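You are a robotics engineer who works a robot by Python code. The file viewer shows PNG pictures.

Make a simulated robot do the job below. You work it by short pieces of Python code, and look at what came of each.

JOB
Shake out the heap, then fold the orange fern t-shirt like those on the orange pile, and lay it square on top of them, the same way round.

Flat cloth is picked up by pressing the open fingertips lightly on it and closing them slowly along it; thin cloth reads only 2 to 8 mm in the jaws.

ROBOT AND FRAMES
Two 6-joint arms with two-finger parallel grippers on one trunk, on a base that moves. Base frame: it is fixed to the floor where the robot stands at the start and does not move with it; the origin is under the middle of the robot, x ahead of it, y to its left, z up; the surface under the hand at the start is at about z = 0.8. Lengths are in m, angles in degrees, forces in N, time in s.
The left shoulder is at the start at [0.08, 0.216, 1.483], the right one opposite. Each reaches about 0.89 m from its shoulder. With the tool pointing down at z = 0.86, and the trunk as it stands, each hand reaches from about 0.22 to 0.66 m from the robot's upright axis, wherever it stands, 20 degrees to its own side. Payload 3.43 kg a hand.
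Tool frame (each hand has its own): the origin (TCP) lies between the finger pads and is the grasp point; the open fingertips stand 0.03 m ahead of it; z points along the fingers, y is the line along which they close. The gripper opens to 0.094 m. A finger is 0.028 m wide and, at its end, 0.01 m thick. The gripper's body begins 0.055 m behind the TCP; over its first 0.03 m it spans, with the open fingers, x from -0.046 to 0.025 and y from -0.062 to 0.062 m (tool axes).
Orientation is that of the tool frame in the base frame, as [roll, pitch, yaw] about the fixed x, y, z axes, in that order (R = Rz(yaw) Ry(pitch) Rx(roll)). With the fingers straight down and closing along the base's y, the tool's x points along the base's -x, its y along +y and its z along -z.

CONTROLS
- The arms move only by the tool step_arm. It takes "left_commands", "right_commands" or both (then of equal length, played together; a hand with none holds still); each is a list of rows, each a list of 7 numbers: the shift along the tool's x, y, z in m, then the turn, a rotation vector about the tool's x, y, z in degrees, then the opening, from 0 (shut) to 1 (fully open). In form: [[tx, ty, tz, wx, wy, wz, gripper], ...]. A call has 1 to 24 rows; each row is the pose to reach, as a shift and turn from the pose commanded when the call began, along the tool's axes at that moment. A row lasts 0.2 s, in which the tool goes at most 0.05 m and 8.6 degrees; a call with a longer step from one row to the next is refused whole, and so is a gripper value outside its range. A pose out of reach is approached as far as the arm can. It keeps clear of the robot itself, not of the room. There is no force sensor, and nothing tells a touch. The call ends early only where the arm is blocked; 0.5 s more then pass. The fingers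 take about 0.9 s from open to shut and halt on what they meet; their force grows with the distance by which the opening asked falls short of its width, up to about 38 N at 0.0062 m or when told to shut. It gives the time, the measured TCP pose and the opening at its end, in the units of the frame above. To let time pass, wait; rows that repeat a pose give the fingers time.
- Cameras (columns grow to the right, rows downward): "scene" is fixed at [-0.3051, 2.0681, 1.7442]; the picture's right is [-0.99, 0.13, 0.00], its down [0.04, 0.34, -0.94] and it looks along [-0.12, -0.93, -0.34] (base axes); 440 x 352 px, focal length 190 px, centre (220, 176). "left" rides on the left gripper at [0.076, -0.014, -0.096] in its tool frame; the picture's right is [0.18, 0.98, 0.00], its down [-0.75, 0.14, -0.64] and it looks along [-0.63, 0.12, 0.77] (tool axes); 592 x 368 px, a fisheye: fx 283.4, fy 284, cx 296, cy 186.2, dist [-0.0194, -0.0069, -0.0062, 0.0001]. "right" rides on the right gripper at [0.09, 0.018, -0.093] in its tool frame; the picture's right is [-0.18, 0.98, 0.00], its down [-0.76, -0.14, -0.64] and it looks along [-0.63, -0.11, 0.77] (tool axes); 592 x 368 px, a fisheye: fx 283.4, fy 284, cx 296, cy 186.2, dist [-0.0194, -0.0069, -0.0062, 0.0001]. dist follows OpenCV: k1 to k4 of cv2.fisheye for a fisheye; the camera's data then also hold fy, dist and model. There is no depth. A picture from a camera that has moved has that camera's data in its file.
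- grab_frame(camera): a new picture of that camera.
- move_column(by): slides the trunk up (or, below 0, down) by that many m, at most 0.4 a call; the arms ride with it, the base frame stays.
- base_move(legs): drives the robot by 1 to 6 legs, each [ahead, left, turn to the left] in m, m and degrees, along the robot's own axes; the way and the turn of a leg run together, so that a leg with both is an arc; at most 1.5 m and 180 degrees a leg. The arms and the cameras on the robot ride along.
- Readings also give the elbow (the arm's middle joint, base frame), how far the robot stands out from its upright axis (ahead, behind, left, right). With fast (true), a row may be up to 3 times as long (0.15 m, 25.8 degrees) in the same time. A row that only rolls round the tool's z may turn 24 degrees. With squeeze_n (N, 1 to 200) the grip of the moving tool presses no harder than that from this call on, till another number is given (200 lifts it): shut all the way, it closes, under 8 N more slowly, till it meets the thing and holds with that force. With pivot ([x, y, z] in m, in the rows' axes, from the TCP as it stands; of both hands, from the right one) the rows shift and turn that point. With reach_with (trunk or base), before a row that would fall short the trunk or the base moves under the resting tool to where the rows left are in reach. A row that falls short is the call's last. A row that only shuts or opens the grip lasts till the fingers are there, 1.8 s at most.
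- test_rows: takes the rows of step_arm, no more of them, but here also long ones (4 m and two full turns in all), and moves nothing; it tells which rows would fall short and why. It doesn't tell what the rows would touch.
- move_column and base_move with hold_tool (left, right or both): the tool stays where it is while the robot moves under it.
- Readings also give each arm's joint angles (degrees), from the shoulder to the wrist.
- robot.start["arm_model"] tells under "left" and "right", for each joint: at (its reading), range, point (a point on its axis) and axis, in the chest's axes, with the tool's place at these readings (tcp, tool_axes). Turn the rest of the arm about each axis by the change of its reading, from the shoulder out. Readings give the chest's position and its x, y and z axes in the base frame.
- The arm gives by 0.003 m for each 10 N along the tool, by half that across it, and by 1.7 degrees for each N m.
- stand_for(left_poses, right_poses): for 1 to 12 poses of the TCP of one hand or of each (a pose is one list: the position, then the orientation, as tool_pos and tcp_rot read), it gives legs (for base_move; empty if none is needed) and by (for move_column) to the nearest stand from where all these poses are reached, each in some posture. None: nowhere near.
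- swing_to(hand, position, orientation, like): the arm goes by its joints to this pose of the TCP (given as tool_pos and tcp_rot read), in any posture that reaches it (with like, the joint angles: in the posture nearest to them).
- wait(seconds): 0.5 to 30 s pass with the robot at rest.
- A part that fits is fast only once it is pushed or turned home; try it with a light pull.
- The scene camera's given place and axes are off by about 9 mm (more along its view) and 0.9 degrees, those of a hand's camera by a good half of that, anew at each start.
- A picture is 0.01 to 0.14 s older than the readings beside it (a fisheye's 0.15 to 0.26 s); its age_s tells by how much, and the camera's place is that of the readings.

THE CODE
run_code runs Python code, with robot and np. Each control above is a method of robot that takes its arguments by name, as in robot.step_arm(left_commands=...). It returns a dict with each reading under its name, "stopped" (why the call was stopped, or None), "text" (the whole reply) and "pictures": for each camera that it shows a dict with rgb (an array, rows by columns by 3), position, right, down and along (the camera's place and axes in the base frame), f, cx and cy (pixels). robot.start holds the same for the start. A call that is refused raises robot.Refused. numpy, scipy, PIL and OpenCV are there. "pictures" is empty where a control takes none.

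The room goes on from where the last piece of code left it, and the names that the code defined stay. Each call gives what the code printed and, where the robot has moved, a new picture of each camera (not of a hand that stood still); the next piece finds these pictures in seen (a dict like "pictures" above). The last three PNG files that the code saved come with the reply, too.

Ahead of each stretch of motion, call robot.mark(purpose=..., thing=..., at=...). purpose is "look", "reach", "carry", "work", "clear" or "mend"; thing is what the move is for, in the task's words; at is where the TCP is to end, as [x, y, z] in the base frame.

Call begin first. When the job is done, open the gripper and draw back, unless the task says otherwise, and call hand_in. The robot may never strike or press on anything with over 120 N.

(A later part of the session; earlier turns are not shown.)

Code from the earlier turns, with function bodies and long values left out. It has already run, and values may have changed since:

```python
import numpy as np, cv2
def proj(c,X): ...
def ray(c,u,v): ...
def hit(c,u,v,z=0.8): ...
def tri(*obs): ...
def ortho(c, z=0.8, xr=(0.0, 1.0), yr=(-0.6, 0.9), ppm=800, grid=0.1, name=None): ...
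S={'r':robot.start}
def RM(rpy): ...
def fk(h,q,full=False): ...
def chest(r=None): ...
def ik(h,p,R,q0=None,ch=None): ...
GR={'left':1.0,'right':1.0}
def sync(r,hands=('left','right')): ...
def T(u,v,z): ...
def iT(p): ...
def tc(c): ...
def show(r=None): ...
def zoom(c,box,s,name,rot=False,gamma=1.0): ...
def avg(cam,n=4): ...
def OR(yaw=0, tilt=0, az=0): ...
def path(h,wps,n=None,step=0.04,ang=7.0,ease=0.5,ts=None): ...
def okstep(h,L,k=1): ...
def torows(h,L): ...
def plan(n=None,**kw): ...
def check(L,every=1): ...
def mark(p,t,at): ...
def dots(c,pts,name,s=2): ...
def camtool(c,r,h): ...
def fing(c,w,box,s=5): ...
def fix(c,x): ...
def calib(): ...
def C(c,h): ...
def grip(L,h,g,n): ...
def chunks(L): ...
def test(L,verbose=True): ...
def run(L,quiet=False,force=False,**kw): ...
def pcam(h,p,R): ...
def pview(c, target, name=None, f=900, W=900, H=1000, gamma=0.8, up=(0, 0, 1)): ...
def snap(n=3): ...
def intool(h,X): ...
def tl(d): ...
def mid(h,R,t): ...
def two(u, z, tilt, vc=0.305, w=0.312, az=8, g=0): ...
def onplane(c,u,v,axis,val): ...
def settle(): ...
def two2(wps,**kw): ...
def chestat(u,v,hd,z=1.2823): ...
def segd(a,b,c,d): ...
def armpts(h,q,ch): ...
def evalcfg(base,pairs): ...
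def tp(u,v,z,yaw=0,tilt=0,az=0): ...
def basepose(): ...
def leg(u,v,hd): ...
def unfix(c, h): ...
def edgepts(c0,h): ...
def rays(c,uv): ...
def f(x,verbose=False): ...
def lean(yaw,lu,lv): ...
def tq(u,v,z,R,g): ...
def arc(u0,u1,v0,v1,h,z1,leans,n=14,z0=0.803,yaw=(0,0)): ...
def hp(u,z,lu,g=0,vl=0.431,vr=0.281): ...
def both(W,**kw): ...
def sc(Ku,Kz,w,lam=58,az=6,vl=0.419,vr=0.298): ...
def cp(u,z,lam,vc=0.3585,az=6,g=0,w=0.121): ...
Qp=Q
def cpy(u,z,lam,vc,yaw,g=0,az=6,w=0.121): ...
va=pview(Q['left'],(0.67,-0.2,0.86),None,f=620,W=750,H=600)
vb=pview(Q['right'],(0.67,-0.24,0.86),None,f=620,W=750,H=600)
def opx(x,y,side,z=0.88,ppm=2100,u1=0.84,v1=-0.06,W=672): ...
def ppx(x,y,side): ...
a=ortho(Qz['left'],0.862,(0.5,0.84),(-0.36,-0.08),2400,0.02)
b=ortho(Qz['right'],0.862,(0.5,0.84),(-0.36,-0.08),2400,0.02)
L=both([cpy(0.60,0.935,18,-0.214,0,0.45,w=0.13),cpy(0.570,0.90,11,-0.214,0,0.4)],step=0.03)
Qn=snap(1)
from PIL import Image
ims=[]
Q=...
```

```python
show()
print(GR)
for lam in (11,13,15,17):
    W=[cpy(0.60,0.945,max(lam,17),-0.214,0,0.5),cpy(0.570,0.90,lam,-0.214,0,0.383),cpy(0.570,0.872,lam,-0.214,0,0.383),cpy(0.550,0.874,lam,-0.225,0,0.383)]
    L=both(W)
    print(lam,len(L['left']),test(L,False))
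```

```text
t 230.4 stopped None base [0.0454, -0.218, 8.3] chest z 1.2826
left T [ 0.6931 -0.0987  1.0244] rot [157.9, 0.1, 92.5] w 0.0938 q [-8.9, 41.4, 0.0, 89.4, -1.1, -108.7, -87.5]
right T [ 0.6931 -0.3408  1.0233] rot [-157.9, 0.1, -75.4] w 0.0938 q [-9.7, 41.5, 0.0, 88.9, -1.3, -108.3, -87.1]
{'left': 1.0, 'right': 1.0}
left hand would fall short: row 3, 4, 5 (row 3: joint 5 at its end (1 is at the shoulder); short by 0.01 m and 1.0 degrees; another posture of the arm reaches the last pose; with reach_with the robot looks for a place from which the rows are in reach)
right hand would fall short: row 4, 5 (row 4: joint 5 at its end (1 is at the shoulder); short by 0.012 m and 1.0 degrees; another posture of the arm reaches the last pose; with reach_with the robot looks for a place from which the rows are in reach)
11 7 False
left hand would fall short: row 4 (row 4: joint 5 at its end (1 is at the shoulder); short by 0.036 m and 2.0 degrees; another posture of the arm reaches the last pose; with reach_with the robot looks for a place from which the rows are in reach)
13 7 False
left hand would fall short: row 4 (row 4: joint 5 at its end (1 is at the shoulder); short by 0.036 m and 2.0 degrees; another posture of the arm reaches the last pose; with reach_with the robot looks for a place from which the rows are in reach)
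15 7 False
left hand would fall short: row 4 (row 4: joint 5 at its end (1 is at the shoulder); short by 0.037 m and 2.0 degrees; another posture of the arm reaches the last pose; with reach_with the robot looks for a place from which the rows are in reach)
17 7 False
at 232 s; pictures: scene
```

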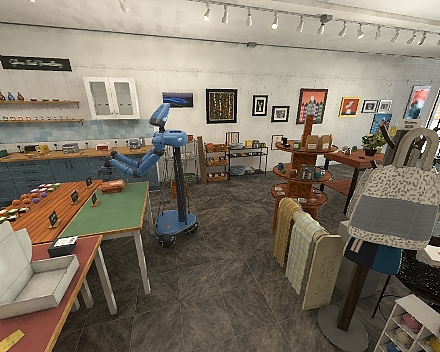

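```python
print([ (j['range']) for j in robot.start['arm_model']['left']['joints']] if 'joints' in robot.start['arm_model']['left'] else robot.start['arm_model']['left'])
for dz in (0.0,0.05,0.08,0.11):
    print('dz',dz)
    for (u,z,lam) in ((0.60,0.945,15),(0.57,0.90,11),(0.57,0.872,11),(0.548,0.872,11),(0.548,0.92,14),(0.72,0.878,22),(0.755,0.878,22),(0.72,0.98,22)):
        out=[]
        for h,w in zip(('left','right'),cpy(u,z,lam,-0.218,0,0.4)):
            q,e=ik(h,w[0]-np.array([0,0,dz]),w[1],S['r'][h+'_joint angles'])
            out.append((np.round(q,0).tolist(),e))
        print((u,z,lam),out)
```

```text
{'at': [48.87, 3.05, 0.0, 110.8, 0.02, -113.8, -48.82], 'range': [[-107.0, 107.0], [-66.0, 124.0], [0.0, 0.0], [2.0, 147.0], [-164.0, 164.0], [-115.0, 115.0], [-172.0, 172.0]], 'point': [[0.0797, 0.2155, 0.1021], [0.0797, 0.2155, 0.0002], [0.0835, 0.2199, -0.1083], [0.1168, 0.2579, -0.3597], [0.1877, 0.3392, -0.3525], [0.3176, 0.4879, -0.2651], [0.3177, 0.488, -0.3351]], 'axis': [[-0.0002, -0.0001, 1.0], [0.7532, -0.6577, 0.0001], [0.0, 0.0, 0.0], [0.7532, -0.6577, 0.0001], [-0.6015, -0.6889, -0.4044], [0.7532, -0.6578, 0.0004], [-0.0009, -0.0005, 1.0]], 'slides': [False, False, False, False, False, False, False], 'tcp': [0.3178, 0.488, -0.4701], 'tool_axes': [[-1.0, -0.0007, -0.0009], [-0.0007, 1.0, 0.0005], [0.0009, 0.0005, -1.0]]}
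dz 0.0
(0.6, 0.945, 15) [([-18.0, 29.0, 0.0, 102.0, -3.0, -115.0, -80.0], 0.0106), ([-19.0, 30.0, 0.0, 101.0, -4.0, -115.0, -79.0], 0.0091)]
(0.57, 0.9, 11) [([-18.0, 24.0, 0.0, 103.0, -3.0, -115.0, -79.0], 0.0063), ([-20.0, 25.0, 0.0, 102.0, -3.0, -115.0, -78.0], 0.005)]
(0.57, 0.872, 11) [([-18.0, 22.0, 0.0, 101.0, -2.0, -112.0, -79.0], 0.0), ([-20.0, 23.0, 0.0, 100.0, -3.0, -112.0, -78.0], 0.0)]
(0.548, 0.872, 11) [([-19.0, 19.0, 0.0, 105.0, -3.0, -114.0, -78.0], 0.0), ([-21.0, 20.0, 0.0, 104.0, -3.0, -114.0, -77.0], 0.0)]
(0.548, 0.92, 14) [([-20.0, 20.0, 0.0, 111.0, -4.0, -115.0, -78.0], 0.0168), ([-21.0, 21.0, 0.0, 110.0, -4.0, -115.0, -77.0], 0.0157)]
(0.72, 0.878, 22) [([-14.0, 38.0, 0.0, 73.0, -3.0, -89.0, -82.0], 0.0), ([-16.0, 38.0, 0.0, 72.0, -4.0, -89.0, -81.0], 0.0)]
(0.755, 0.878, 22) [([-14.0, 44.0, 0.0, 62.0, -3.0, -84.0, -82.0], 0.0), ([-15.0, 44.0, 0.0, 60.0, -3.0, -83.0, -82.0], 0.0)]
(0.72, 0.98, 22) [([-14.0, 44.0, 0.0, 81.0, -3.0, -103.0, -83.0], 0.0), ([-16.0, 44.0, 0.0, 80.0, -4.0, -102.0, -82.0], 0.0)]
dz 0.05
(0.6, 0.945, 15) [([-18.0, 26.0, 0.0, 99.0, -3.0, -110.0, -80.0], 0.0), ([-19.0, 26.0, 0.0, 98.0, -4.0, -110.0, -79.0], 0.0)]
(0.57, 0.9, 11) [([-18.0, 21.0, 0.0, 98.0, -2.0, -109.0, -78.0], 0.0), ([-20.0, 21.0, 0.0, 98.0, -3.0, -108.0, -77.0], 0.0)]
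(0.57, 0.872, 11) [([-18.0, 19.0, 0.0, 96.0, -2.0, -104.0, -78.0], 0.0), ([-20.0, 20.0, 0.0, 95.0, -3.0, -104.0, -77.0], 0.0)]
(0.548, 0.872, 11) [([-19.0, 16.0, 0.0, 100.0, -3.0, -106.0, -78.0], 0.0), ([-21.0, 17.0, 0.0, 99.0, -3.0, -105.0, -76.0], 0.0)]
(0.548, 0.92, 14) [([-20.0, 17.0, 0.0, 107.0, -4.0, -111.0, -78.0], 0.0), ([-21.0, 18.0, 0.0, 106.0, -4.0, -111.0, -77.0], 0.0)]
(0.72, 0.878, 22) [([-14.0, 36.0, 0.0, 67.0, -3.0, -81.0, -82.0], 0.0), ([-16.0, 36.0, 0.0, 66.0, -4.0, -81.0, -80.0], 0.0)]
(0.755, 0.878, 22) [([-14.0, 43.0, 0.0, 54.0, -3.0, -75.0, -82.0], 0.0), ([-15.0, 44.0, 0.0, 53.0, -3.0, -75.0, -81.0], 0.0)]
(0.72, 0.98, 22) [([-14.0, 40.0, 0.0, 78.0, -3.0, -96.0, -82.0], 0.0), ([-16.0, 41.0, 0.0, 77.0, -4.0, -96.0, -82.0], 0.0)]
dz 0.08
(0.6, 0.945, 15) [([-18.0, 23.0, 0.0, 97.0, -3.0, -105.0, -80.0], 0.0), ([-19.0, 24.0, 0.0, 96.0, -3.0, -105.0, -78.0], 0.0)]
(0.57, 0.9, 11) [([-18.0, 19.0, 0.0, 95.0, -2.0, -104.0, -78.0], 0.0), ([-20.0, 20.0, 0.0, 94.0, -3.0, -104.0, -77.0], 0.0)]
(0.57, 0.872, 11) [([-18.0, 18.0, 0.0, 92.0, -2.0, -99.0, -78.0], 0.0), ([-20.0, 19.0, 0.0, 91.0, -3.0, -99.0, -77.0], 0.0)]
(0.548, 0.872, 11) [([-19.0, 15.0, 0.0, 96.0, -3.0, -101.0, -77.0], 0.0), ([-21.0, 15.0, 0.0, 96.0, -3.0, -100.0, -76.0], 0.0)]
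(0.548, 0.92, 14) [([-20.0, 15.0, 0.0, 104.0, -3.0, -106.0, -78.0], 0.0), ([-21.0, 16.0, 0.0, 103.0, -4.0, -106.0, -76.0], 0.0)]
(0.72, 0.878, 22) [([-14.0, 35.0, 0.0, 62.0, -3.0, -76.0, -81.0], 0.0), ([-16.0, 36.0, 0.0, 61.0, -4.0, -76.0, -80.0], 0.0)]
(0.755, 0.878, 22) [([-14.0, 43.0, 0.0, 48.0, -3.0, -70.0, -82.0], 0.0), ([-15.0, 44.0, 0.0, 47.0, -4.0, -69.0, -81.0], 0.0)]
(0.72, 0.98, 22) [([-14.0, 38.0, 0.0, 76.0, -3.0, -92.0, -82.0], 0.0), ([-16.0, 39.0, 0.0, 74.0, -4.0, -92.0, -81.0], 0.0)]
dz 0.11
(0.6, 0.945, 15) [([-18.0, 22.0, 0.0, 94.0, -3.0, -101.0, -79.0], 0.0), ([-19.0, 22.0, 0.0, 93.0, -3.0, -100.0, -78.0], 0.0)]
(0.57, 0.9, 11) [([-18.0, 18.0, 0.0, 92.0, -2.0, -99.0, -78.0], 0.0), ([-20.0, 19.0, 0.0, 91.0, -3.0, -98.0, -77.0], 0.0)]
(0.57, 0.872, 11) [([-18.0, 17.0, 0.0, 88.0, -2.0, -94.0, -78.0], 0.0), ([-20.0, 18.0, 0.0, 87.0, -3.0, -94.0, -77.0], 0.0)]
(0.548, 0.872, 11) [([-19.0, 14.0, 0.0, 92.0, -2.0, -96.0, -77.0], 0.0), ([-21.0, 14.0, 0.0, 92.0, -3.0, -95.0, -76.0], 0.0)]
(0.548, 0.92, 14) [([-20.0, 14.0, 0.0, 101.0, -3.0, -101.0, -77.0], 0.0), ([-21.0, 14.0, 0.0, 100.0, -4.0, -101.0, -76.0], 0.0)]
(0.72, 0.878, 22) [([-14.0, 36.0, 0.0, 57.0, -3.0, -71.0, -81.0], 0.0), ([-16.0, 36.0, 0.0, 56.0, -4.0, -70.0, -80.0], 0.0)]
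(0.755, 0.878, 22) [([-14.0, 45.0, 0.0, 40.0, -3.0, -63.0, -81.0], 0.0), ([-15.0, 46.0, 0.0, 38.0, -4.0, -62.0, -80.0], 0.0)]
(0.72, 0.98, 22) [([-14.0, 37.0, 0.0, 72.0, -3.0, -88.0, -82.0], 0.0), ([-16.0, 38.0, 0.0, 71.0, -4.0, -87.0, -81.0], 0.0)]
at 232 s; pictures: none, as the robot has not moved
```

```python
mark('mend','orange fern t-shirt: square it on the pile',T(0.565,-0.214,0.93))
r=robot.move_column(by=0.07,hold_tool='both');S['r']=r;sync(r);show()
W=[cpy(0.61,0.945,16,-0.214,0,0.6),cpy(0.570,0.900,11,-0.214,0,0.383)]
L=both(W);check(L)
run(L)
Q1=snap(2)
pview(Q1['left'],(0.575,-0.16,0.875),'pl.png',f=700,W=1000,H=800)
pview(Q1['right'],(0.575,-0.27,0.875),'pr.png',f=700,W=1000,H=800)
```

```text
t 234.2 stopped None base [0.0454, -0.218, 8.3] chest z 1.3526
left T [ 0.6927 -0.0979  1.0231] rot [158.0, 0.1, 92.5] w 0.0938 q [-8.8, 35.6, 0.0, 85.7, -1.0, -99.4, -87.3]
right T [ 0.6935 -0.3405  1.022 ] rot [-158.0, 0.0, -75.4] w 0.0938 q [-9.8, 35.9, 0.0, 85.0, -1.3, -98.9, -86.9]
left rows 6 worst 0 maxjump 3.4 end [ -17.9   19.5    0.    96.8   -2.4 -105.5  -78.9] elbow rng 88.4 97.0 wrist -105.8 -101.3
right rows 6 worst 0 maxjump 3.3 end [ -20.2   20.5    0.    95.3   -2.8 -105.   -76.8] elbow rng 87.4 95.5 wrist -105.4 -100.8
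left err mm [ 1.2 -0.8  0.2] deg 0.3
right err mm [-0.2  0.1  1.1] deg 0.2
t 236.5 stopped None base [0.0454, -0.218, 8.3] chest z 1.3526
left T [ 0.5655 -0.1537  0.9296] rot [168.9, -0.1, 92.1] w 0.0361 q [-18.0, 19.6, 0.0, 96.7, -2.4, -105.4, -79.1]
right T [ 0.5641 -0.275   0.9305] rot [-168.9, 0.2, -75.7] w 0.0356 q [-20.2, 20.4, 0.0, 95.7, -2.6, -105.1, -76.7]
at 237 s; pictures: scene, right, left, pl.png, pr.png
```

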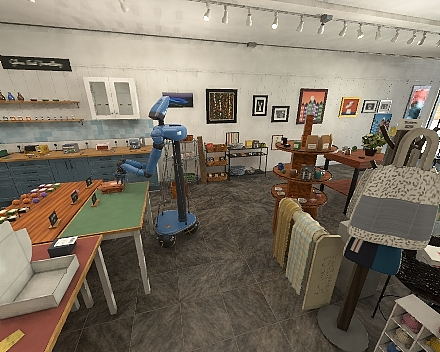

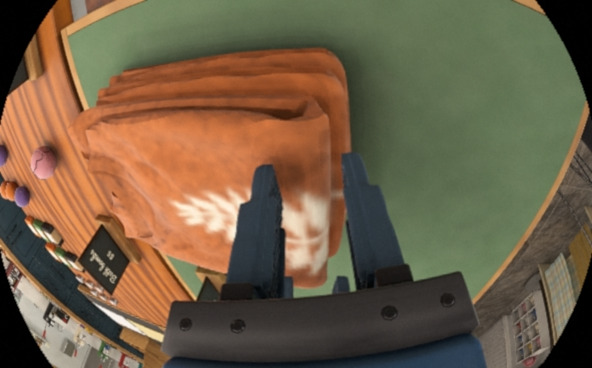

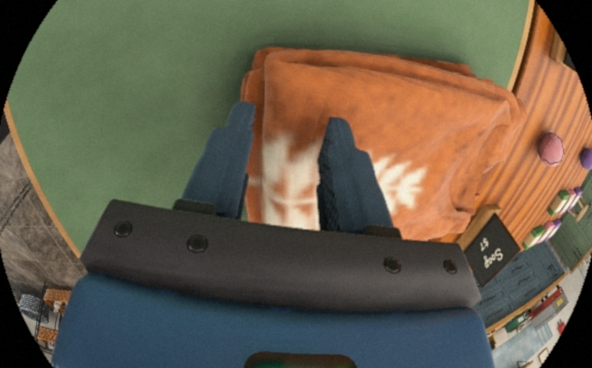

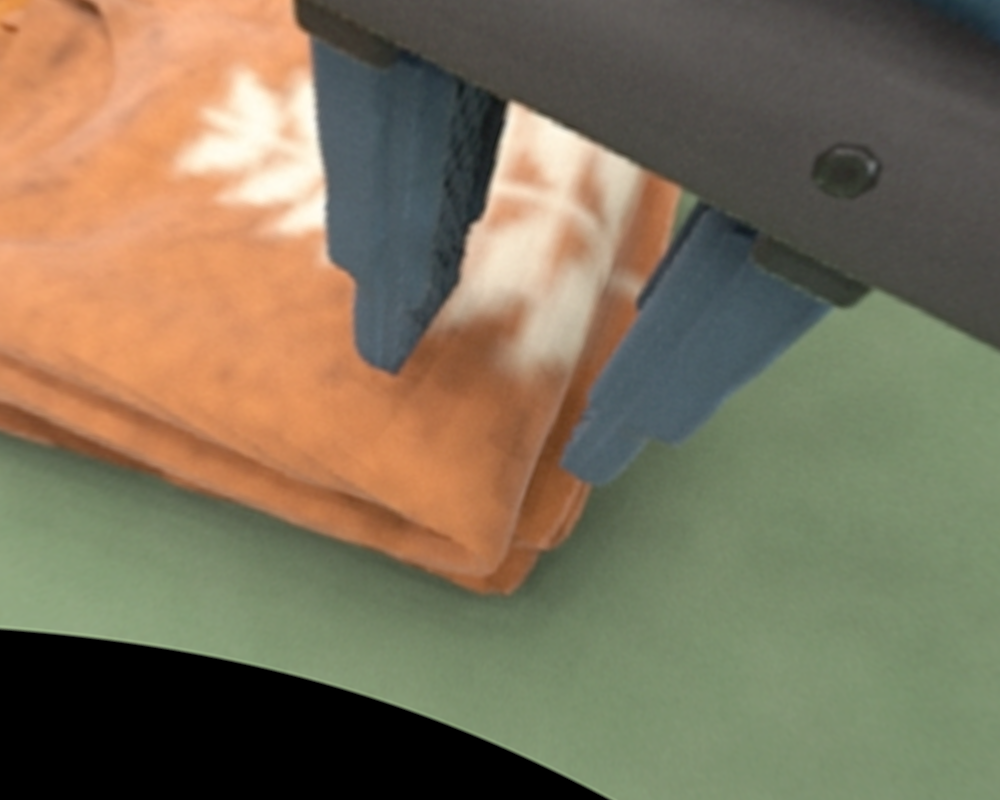

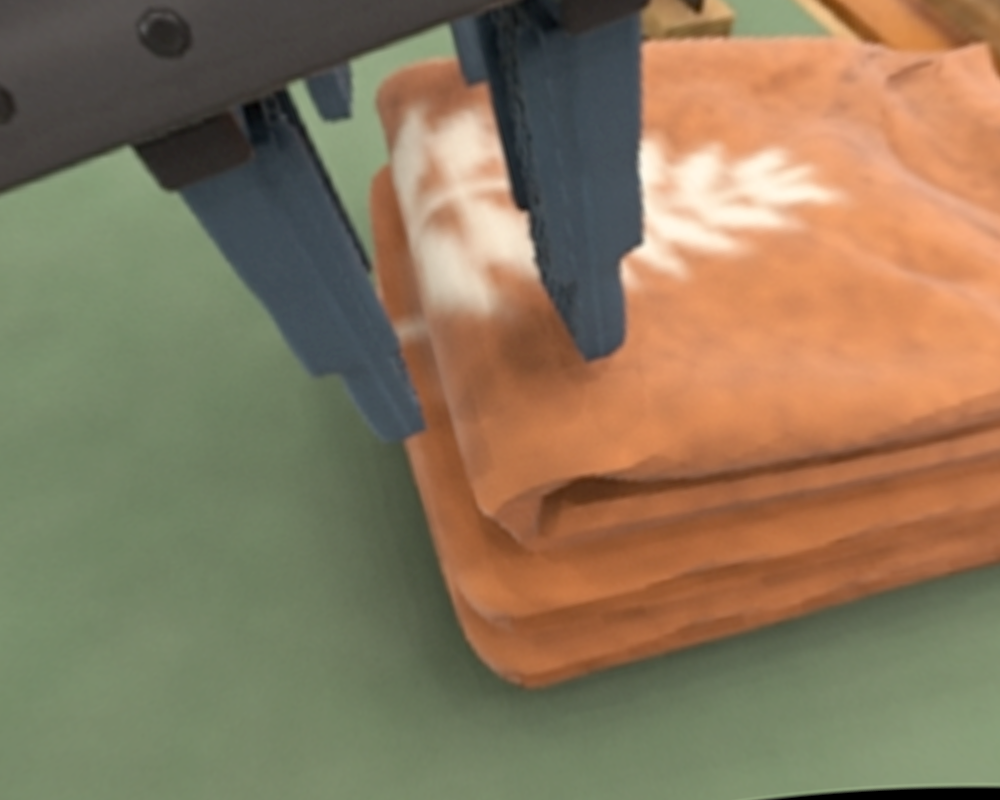

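```python
ims=[]
for z in (0.875,0.85):
    ims.append(np.hstack([ortho(Q1[k],z,(0.52,0.72),(-0.36,-0.08),2200,0.02) for k in ('left','right')]))
Image.fromarray(np.vstack(ims)).save('cmp.png')
print(Q1['left']['position'],Q1['right']['position'])
```

```text
[ 0.54496102 -0.07912448  1.02295027] [ 0.54909564 -0.37559488  1.01975749]
at 237 s; pictures: cmp.png
```

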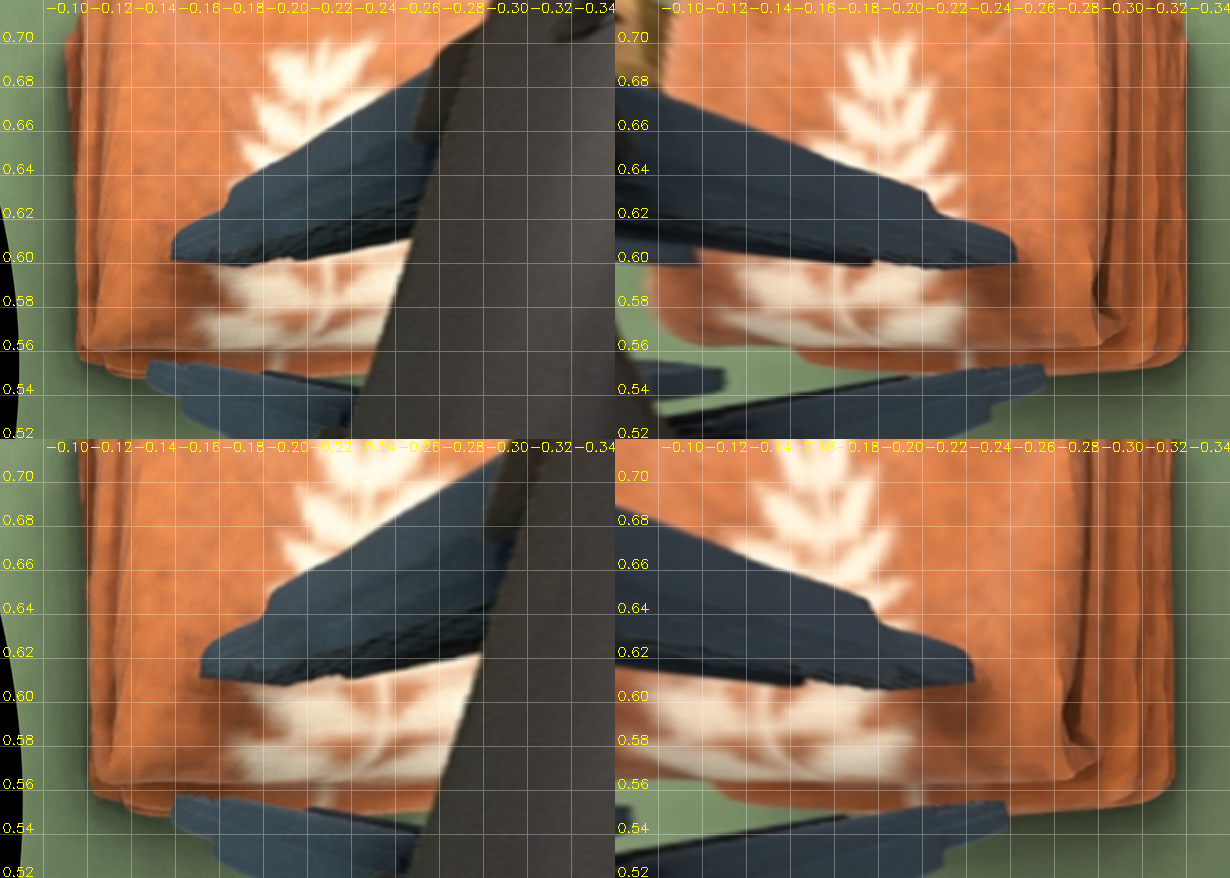

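```python
mark('mend','orange fern t-shirt: square it on the pile',T(0.575,-0.214,0.902))
L=both([cpy(0.570,0.8715,11,-0.214,0,0.383)],step=0.015)
L2={h:list(l) for h,l in L.items()}
seq=[(0.570,0.8715,0.32),(0.573,0.8718,0.26),(0.576,0.8720,0.20),(0.5785,0.8722,0.13),(0.5805,0.8724,0.06),(0.5805,0.8724,0.0),(0.5805,0.8724,0.0)]
for u,z,g in seq:
    a,b=cpy(u,z,11,-0.214,0,g);L2['left'].append(a);L2['right'].append(b)
run(L2)
Q2=snap(2)
pview(Q2['left'],(0.60,-0.16,0.875),'pl.png',f=550,W=1000,H=800)
pview(Q2['right'],(0.60,-0.27,0.875),'pr.png',f=550,W=1000,H=800)
```

```text
left err mm [ 0.2 -0.7  2.1] deg 0.3
right err mm [-1.   0.4  2.6] deg 0.2
t 244.5 stopped None base [0.0454, -0.218, 8.3] chest z 1.3526
left T [ 0.575  -0.1536  0.9039] rot [169.0, 0.0, 92.1] w 0.0076 q [-17.6, 20.0, 0.0, 91.2, -2.2, -100.4, -79.3]
right T [ 0.5738 -0.2747  0.9044] rot [-168.8, 0.1, -75.6] w 0.0076 q [-19.8, 20.7, 0.0, 90.2, -2.6, -100.0, -77.0]
at 245 s; pictures: scene, right, left, pl.png, pr.png
```

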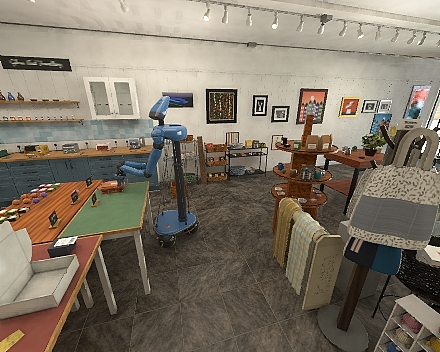

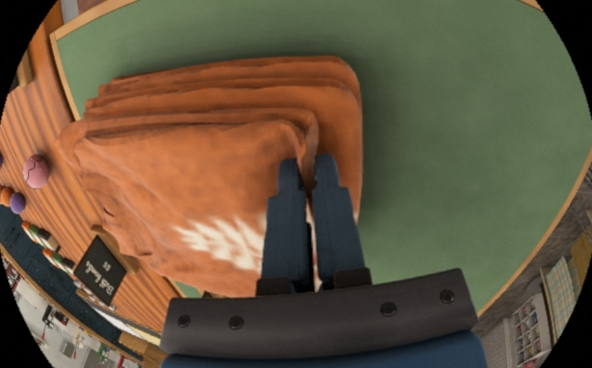

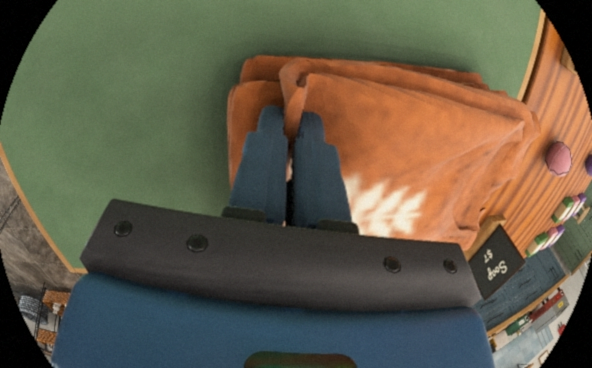

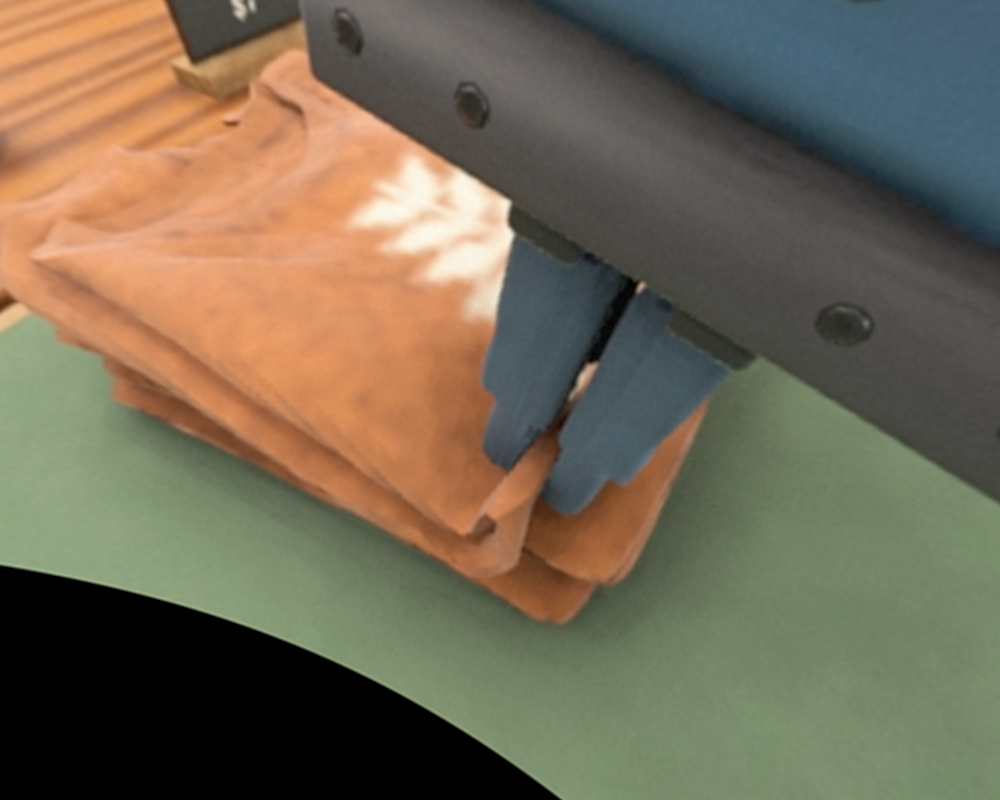

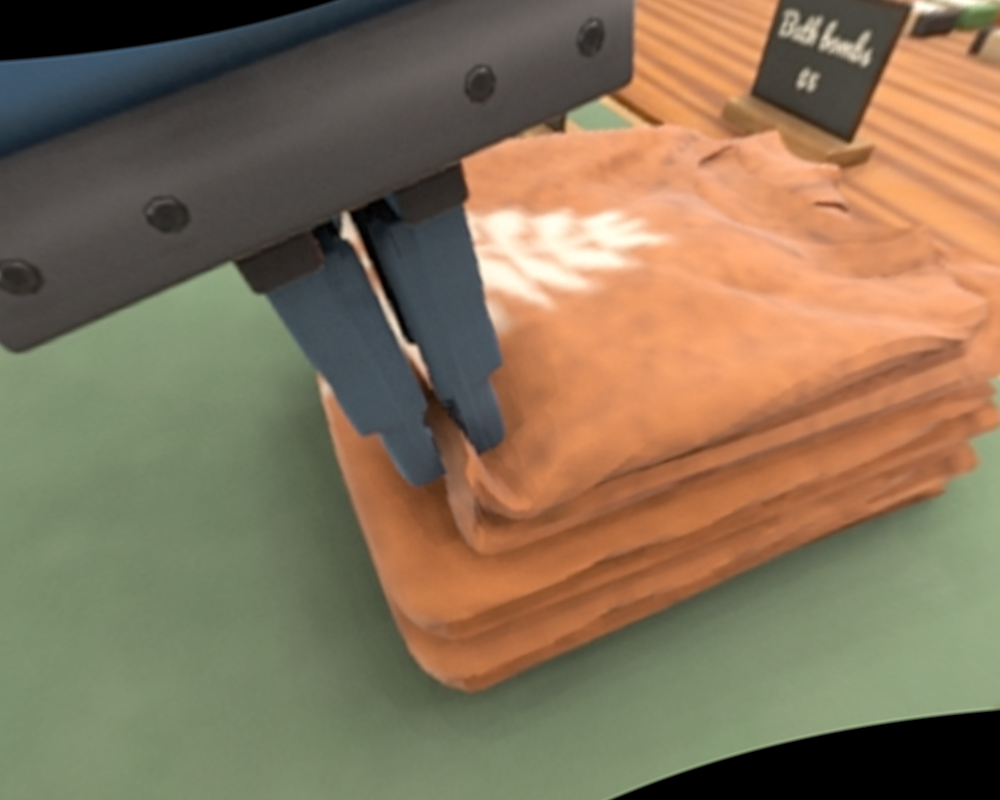

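```python
mark('mend','orange fern t-shirt: square it on the pile',T(0.549,-0.224,0.908))
L=both([cpy(0.576,0.880,11,-0.216,0.3,0),cpy(0.554,0.879,11,-0.2245,2,0)],step=0.008)
run(L)
Q3=snap(2)
pview(Q3['left'],(0.64,-0.16,0.875),'pl.png',f=550,W=1000,H=800)
pview(Q3['right'],(0.64,-0.27,0.875),'pr.png',f=550,W=1000,H=800)
ims=[]
for Q in (Q2,Q3):
    ims.append(np.hstack([ortho(Q[k],0.878,(0.51,0.85),(-0.36,-0.08),1700,0.02) for k in ('left','right')]))
Image.fromarray(np.vstack(ims)).save('cmp.png')
```

```text
left err mm [1.3 0.  0.8] deg 0.3
right err mm [ 0.1 -0.2  1.2] deg 0.4
t 246.0 stopped None base [0.0454, -0.218, 8.3] chest z 1.3526
left T [ 0.5475 -0.1636  0.9092] rot [168.9, 0.0, 94.1] w 0.0074 q [-20.1, 16.6, 0.0, 97.3, -3.1, -103.1, -75.1]
right T [ 0.5505 -0.286   0.9096] rot [-168.7, 0.1, -73.8] w 0.0074 q [-19.4, 16.8, 0.0, 97.1, -2.2, -102.8, -79.2]
at 246 s; pictures: scene, right, left, pl.png, pr.png, cmp.png
```

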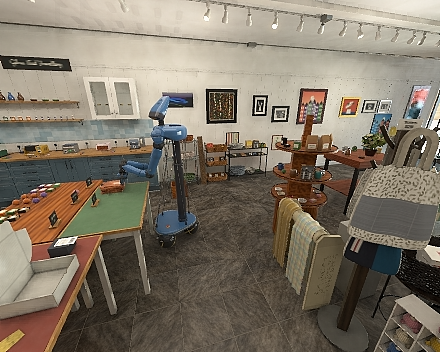

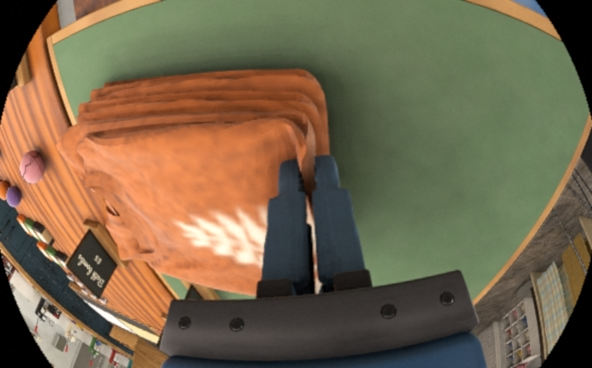

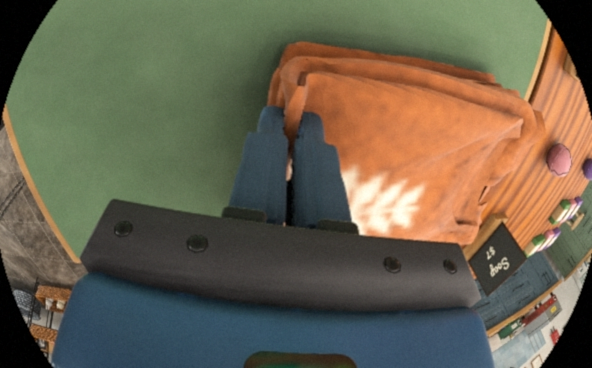

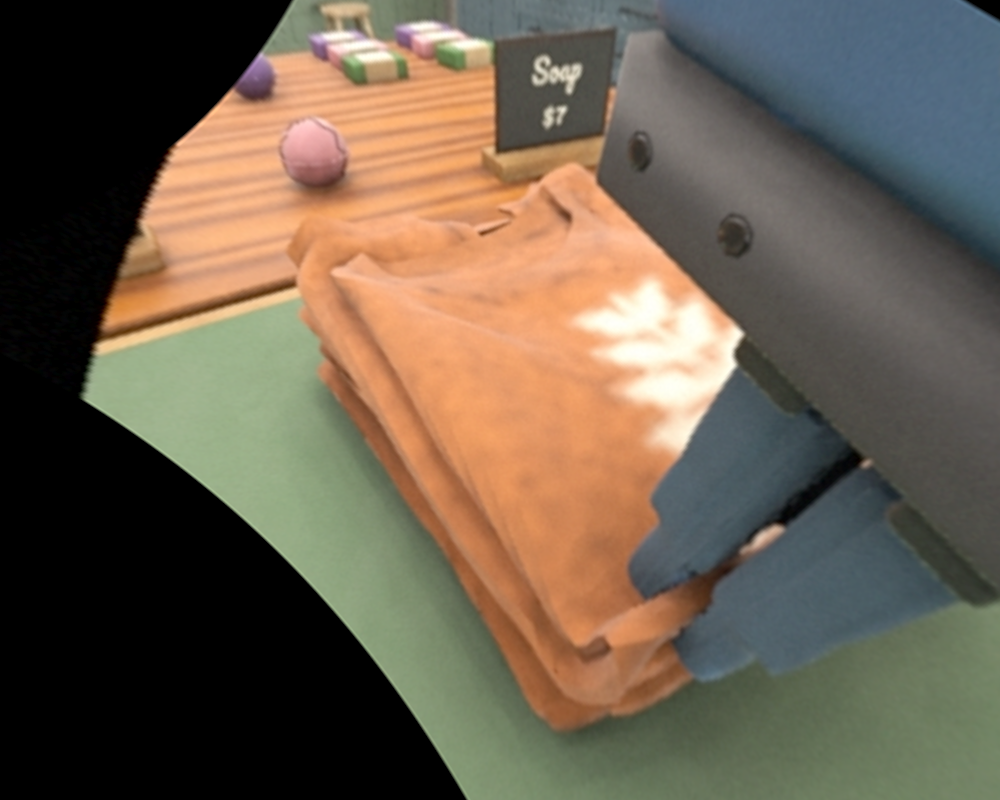

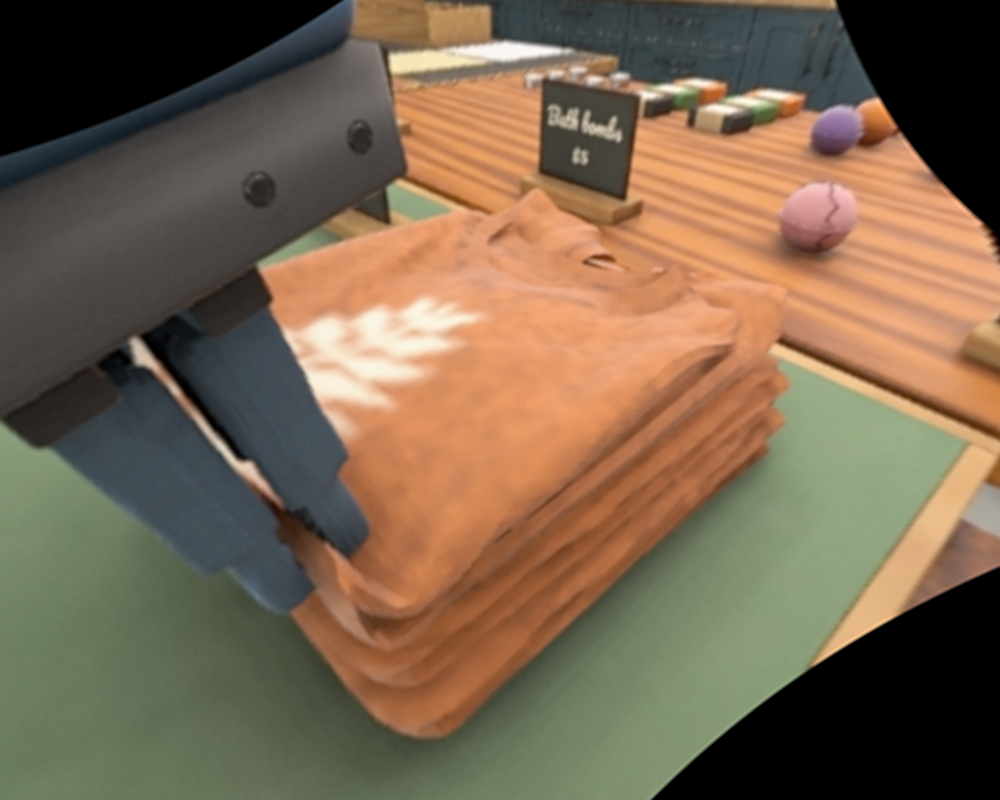

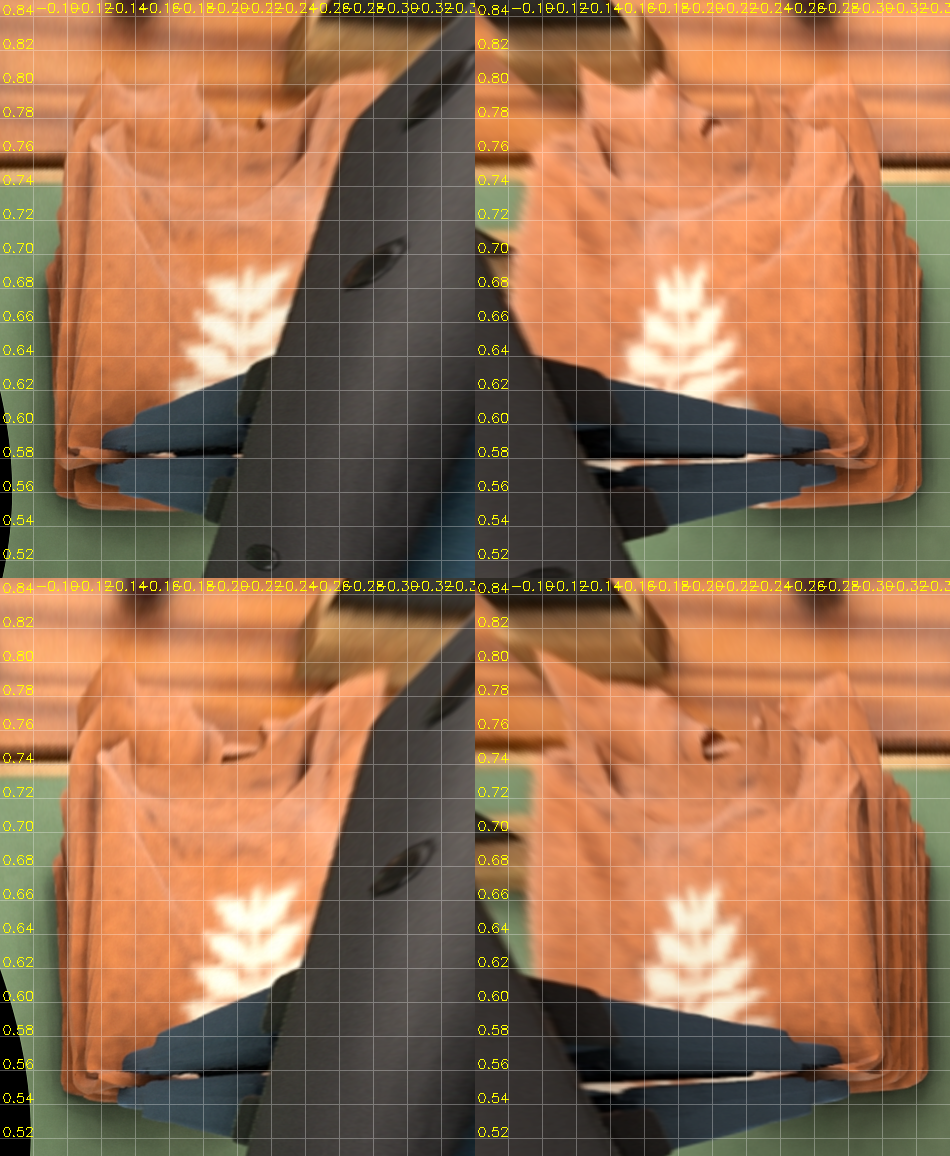

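```python
mark('mend','orange fern t-shirt: smooth the top leaf over the hem',T(0.705,-0.217,0.94))
L={'left':[],'right':[]}
for u,z,g in [(0.554,0.878,0.22),(0.550,0.878,0.36),(0.545,0.879,0.40),(0.543,0.884,0.40)]:
    a,b=cpy(u,z,11,-0.2245,2,g);L['left'].append(a);L['right'].append(b)
run(L,quiet=True)
W=[cpy(0.548,0.915,12,-0.2245,2,0.40),cpy(0.61,0.94,15,-0.222,1.5,0.2,w=0.125),cpy(0.700,0.925,18,-0.217,1,0.03,w=0.132),cpy(0.712,0.908,18,-0.217,1,0.03,w=0.132)]
L=both(W,step=0.035);check(L)
run(L)
Q4=snap(2)
pview(Q4['left'],(0.68,-0.16,0.875),'pl.png',f=450,W=1100,H=800)
pview(Q4['right'],(0.68,-0.27,0.875),'pr.png',f=450,W=1100,H=800)
Image.fromarray(np.hstack([ortho(Q4[k],0.878,(0.50,0.85),(-0.36,-0.08),2200,0.02) for k in ('left','right')])).save('cmp.png')
```

```text
left rows 7 worst 0 maxjump 8.9 end [-14.   37.1   0.   67.7  -2.8 -87.  -81.2] elbow rng 67.7 102.7 wrist -108.9 -87.0
right rows 7 worst 0 maxjump 9.3 end [-15.   38.2   0.   65.8  -2.5 -86.1 -82.3] elbow rng 65.8 102.1 wrist -108.5 -86.1
left err mm [ 0.7 -0.6  0.7] deg 0.4
right err mm [-0.1 -0.6  1.5] deg 0.2
t 249.9 stopped None base [0.0454, -0.218, 8.3] chest z 1.3526
left T [ 0.7023 -0.1508  0.9372] rot [162.1, -0.3, 93.2] w 0.0026 q [-14.1, 37.3, 0.0, 67.5, -3.0, -87.1, -81.4]
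right T [ 0.7039 -0.2847  0.938 ] rot [-162.1, 0.2, -74.6] w 0.0035 q [-14.9, 38.2, 0.0, 66.1, -2.2, -86.5, -82.3]
at 250 s; pictures: scene, right, left, pl.png, pr.png, cmp.png
```

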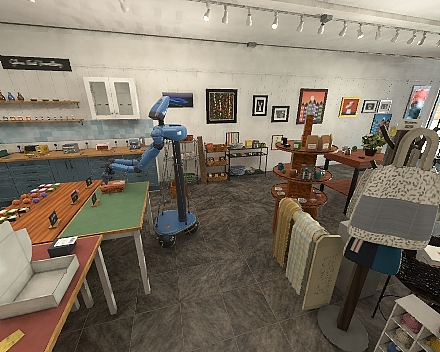

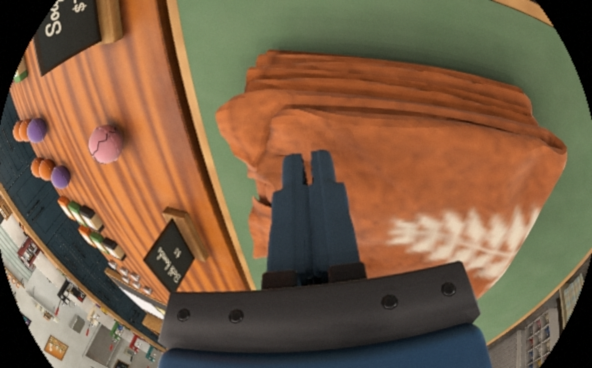

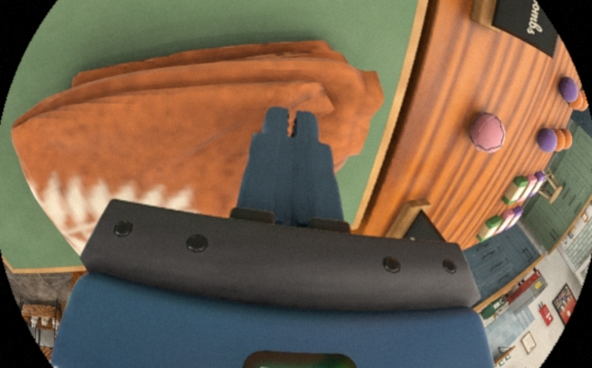

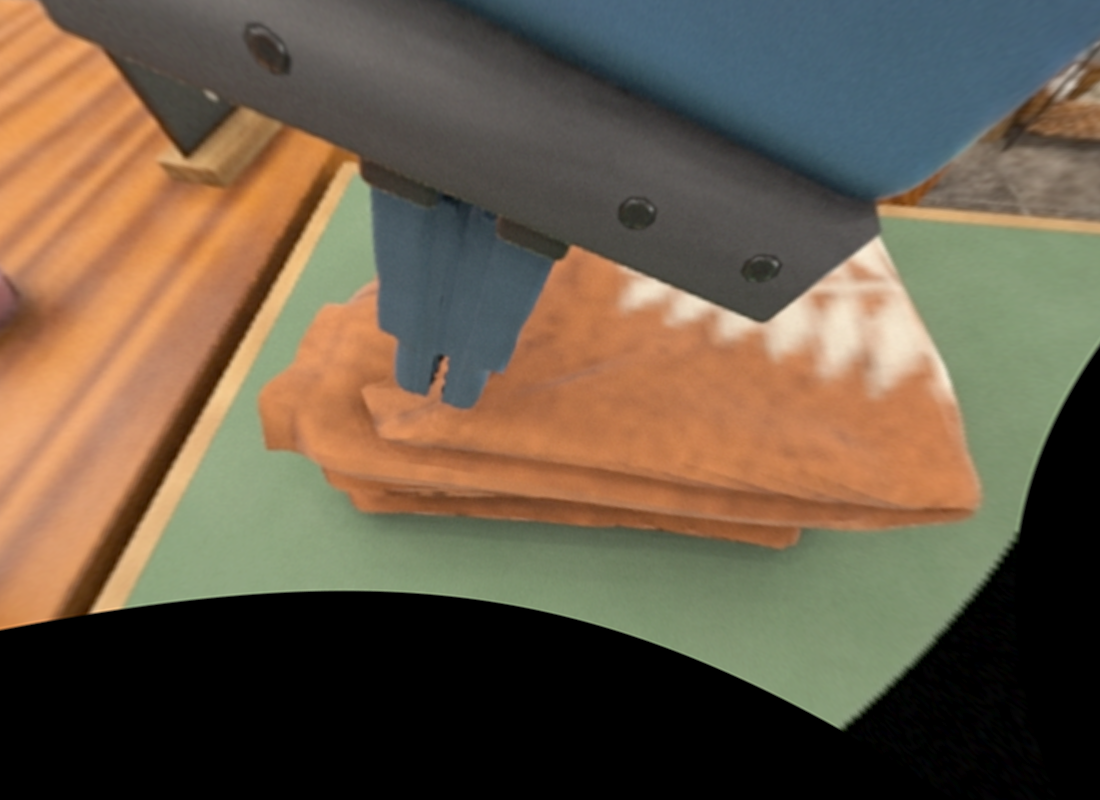

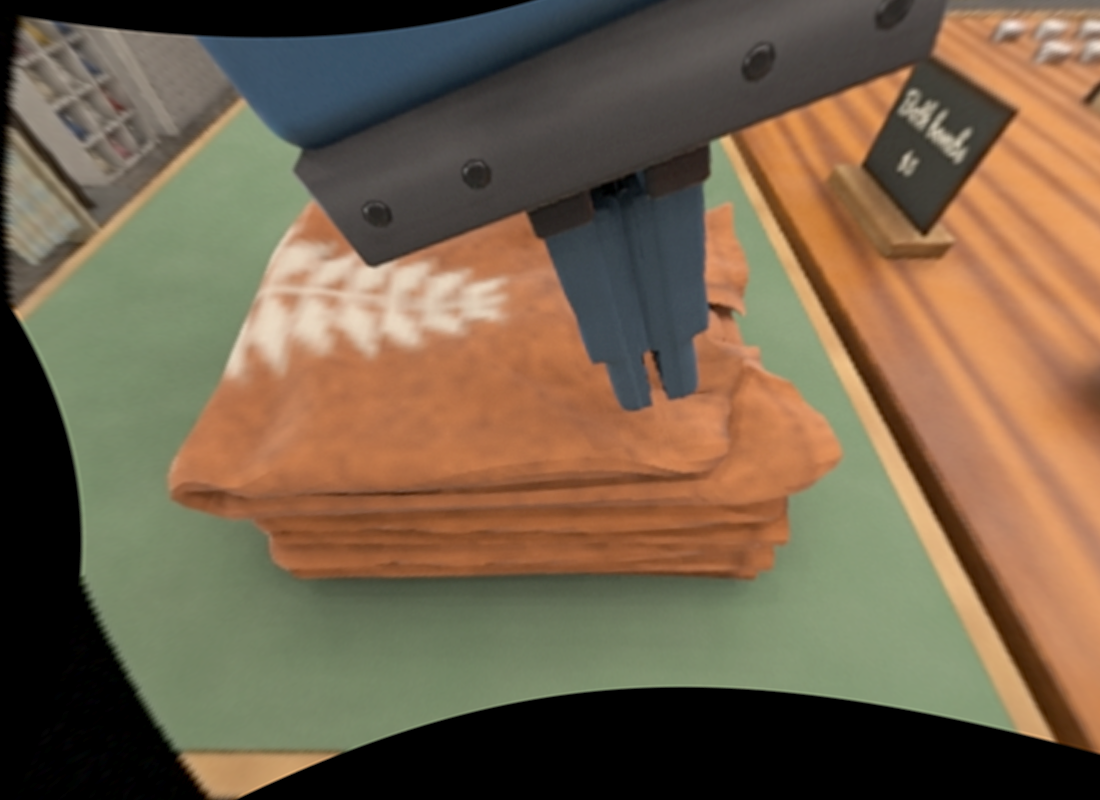

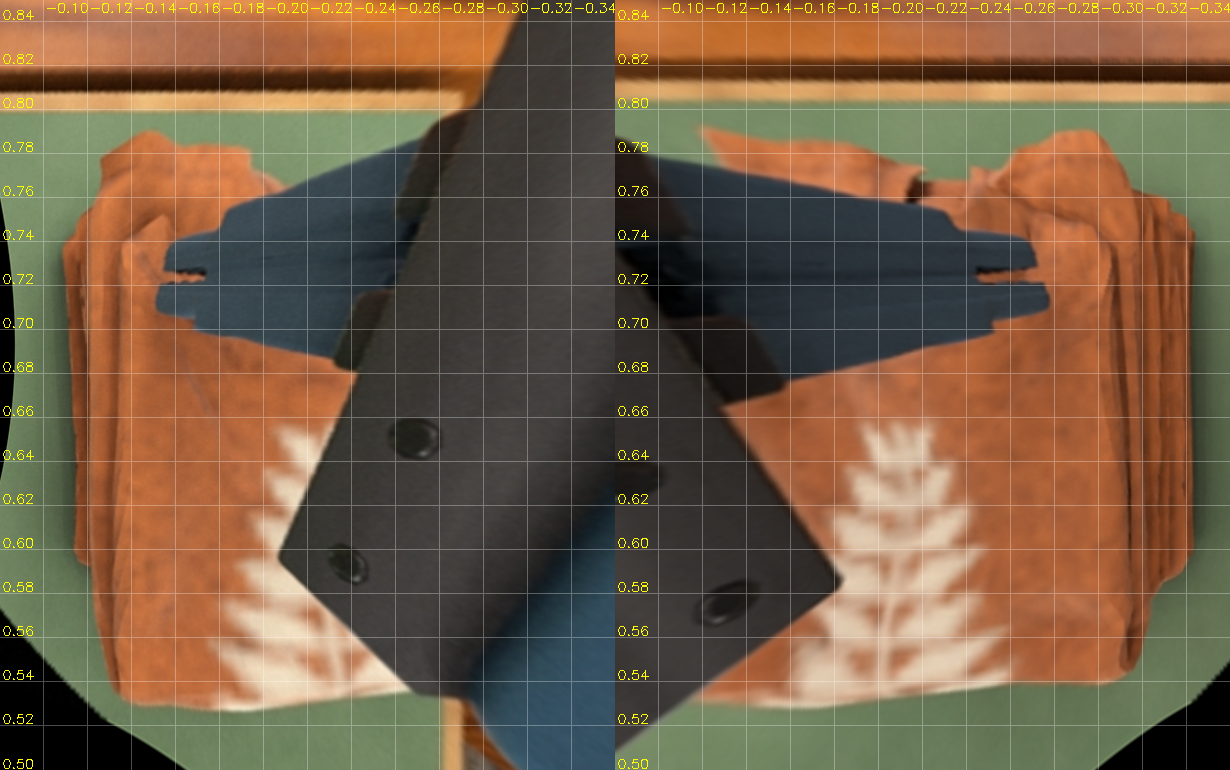

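```python
mark('mend','orange fern t-shirt: smooth the top leaf over the hem',T(0.727,-0.216,0.907))
W=[cpy(0.719,0.886,18,-0.216,1,0.03,w=0.128),cpy(0.721,0.8775,18,-0.216,1,0.03,w=0.128),cpy(0.736,0.8775,18,-0.216,1,0.03,w=0.128)]
L=both(W,step=0.008)
run(L)
Q5=snap(2)
pview(Q5['left'],(0.68,-0.16,0.875),'pl.png',f=450,W=1100,H=800)
pview(Q5['right'],(0.68,-0.27,0.875),'pr.png',f=450,W=1100,H=800)
Image.fromarray(np.hstack([ortho(Q5[k],0.878,(0.50,0.85),(-0.36,-0.08),2200,0.02) for k in ('left','right')])).save('cmp.png')
```

```text
left err mm [ 0.8 -0.3  1. ] deg 0.4
right err mm [-0.  -0.3  1.4] deg 0.2
t 252.1 stopped None base [0.0454, -0.218, 8.3] chest z 1.3526
left T [ 0.7265 -0.1515  0.907 ] rot [162.1, -0.3, 93.2] w 0.0026 q [-13.6, 41.9, 0.0, 53.8, -2.9, -78.0, -81.5]
right T [ 0.7279 -0.2815  0.9074] rot [-161.8, 0.0, -74.6] w 0.0025 q [-14.7, 42.8, 0.0, 52.2, -2.4, -76.8, -82.2]
at 252 s; pictures: scene, right, left, pl.png, pr.png, cmp.png
```

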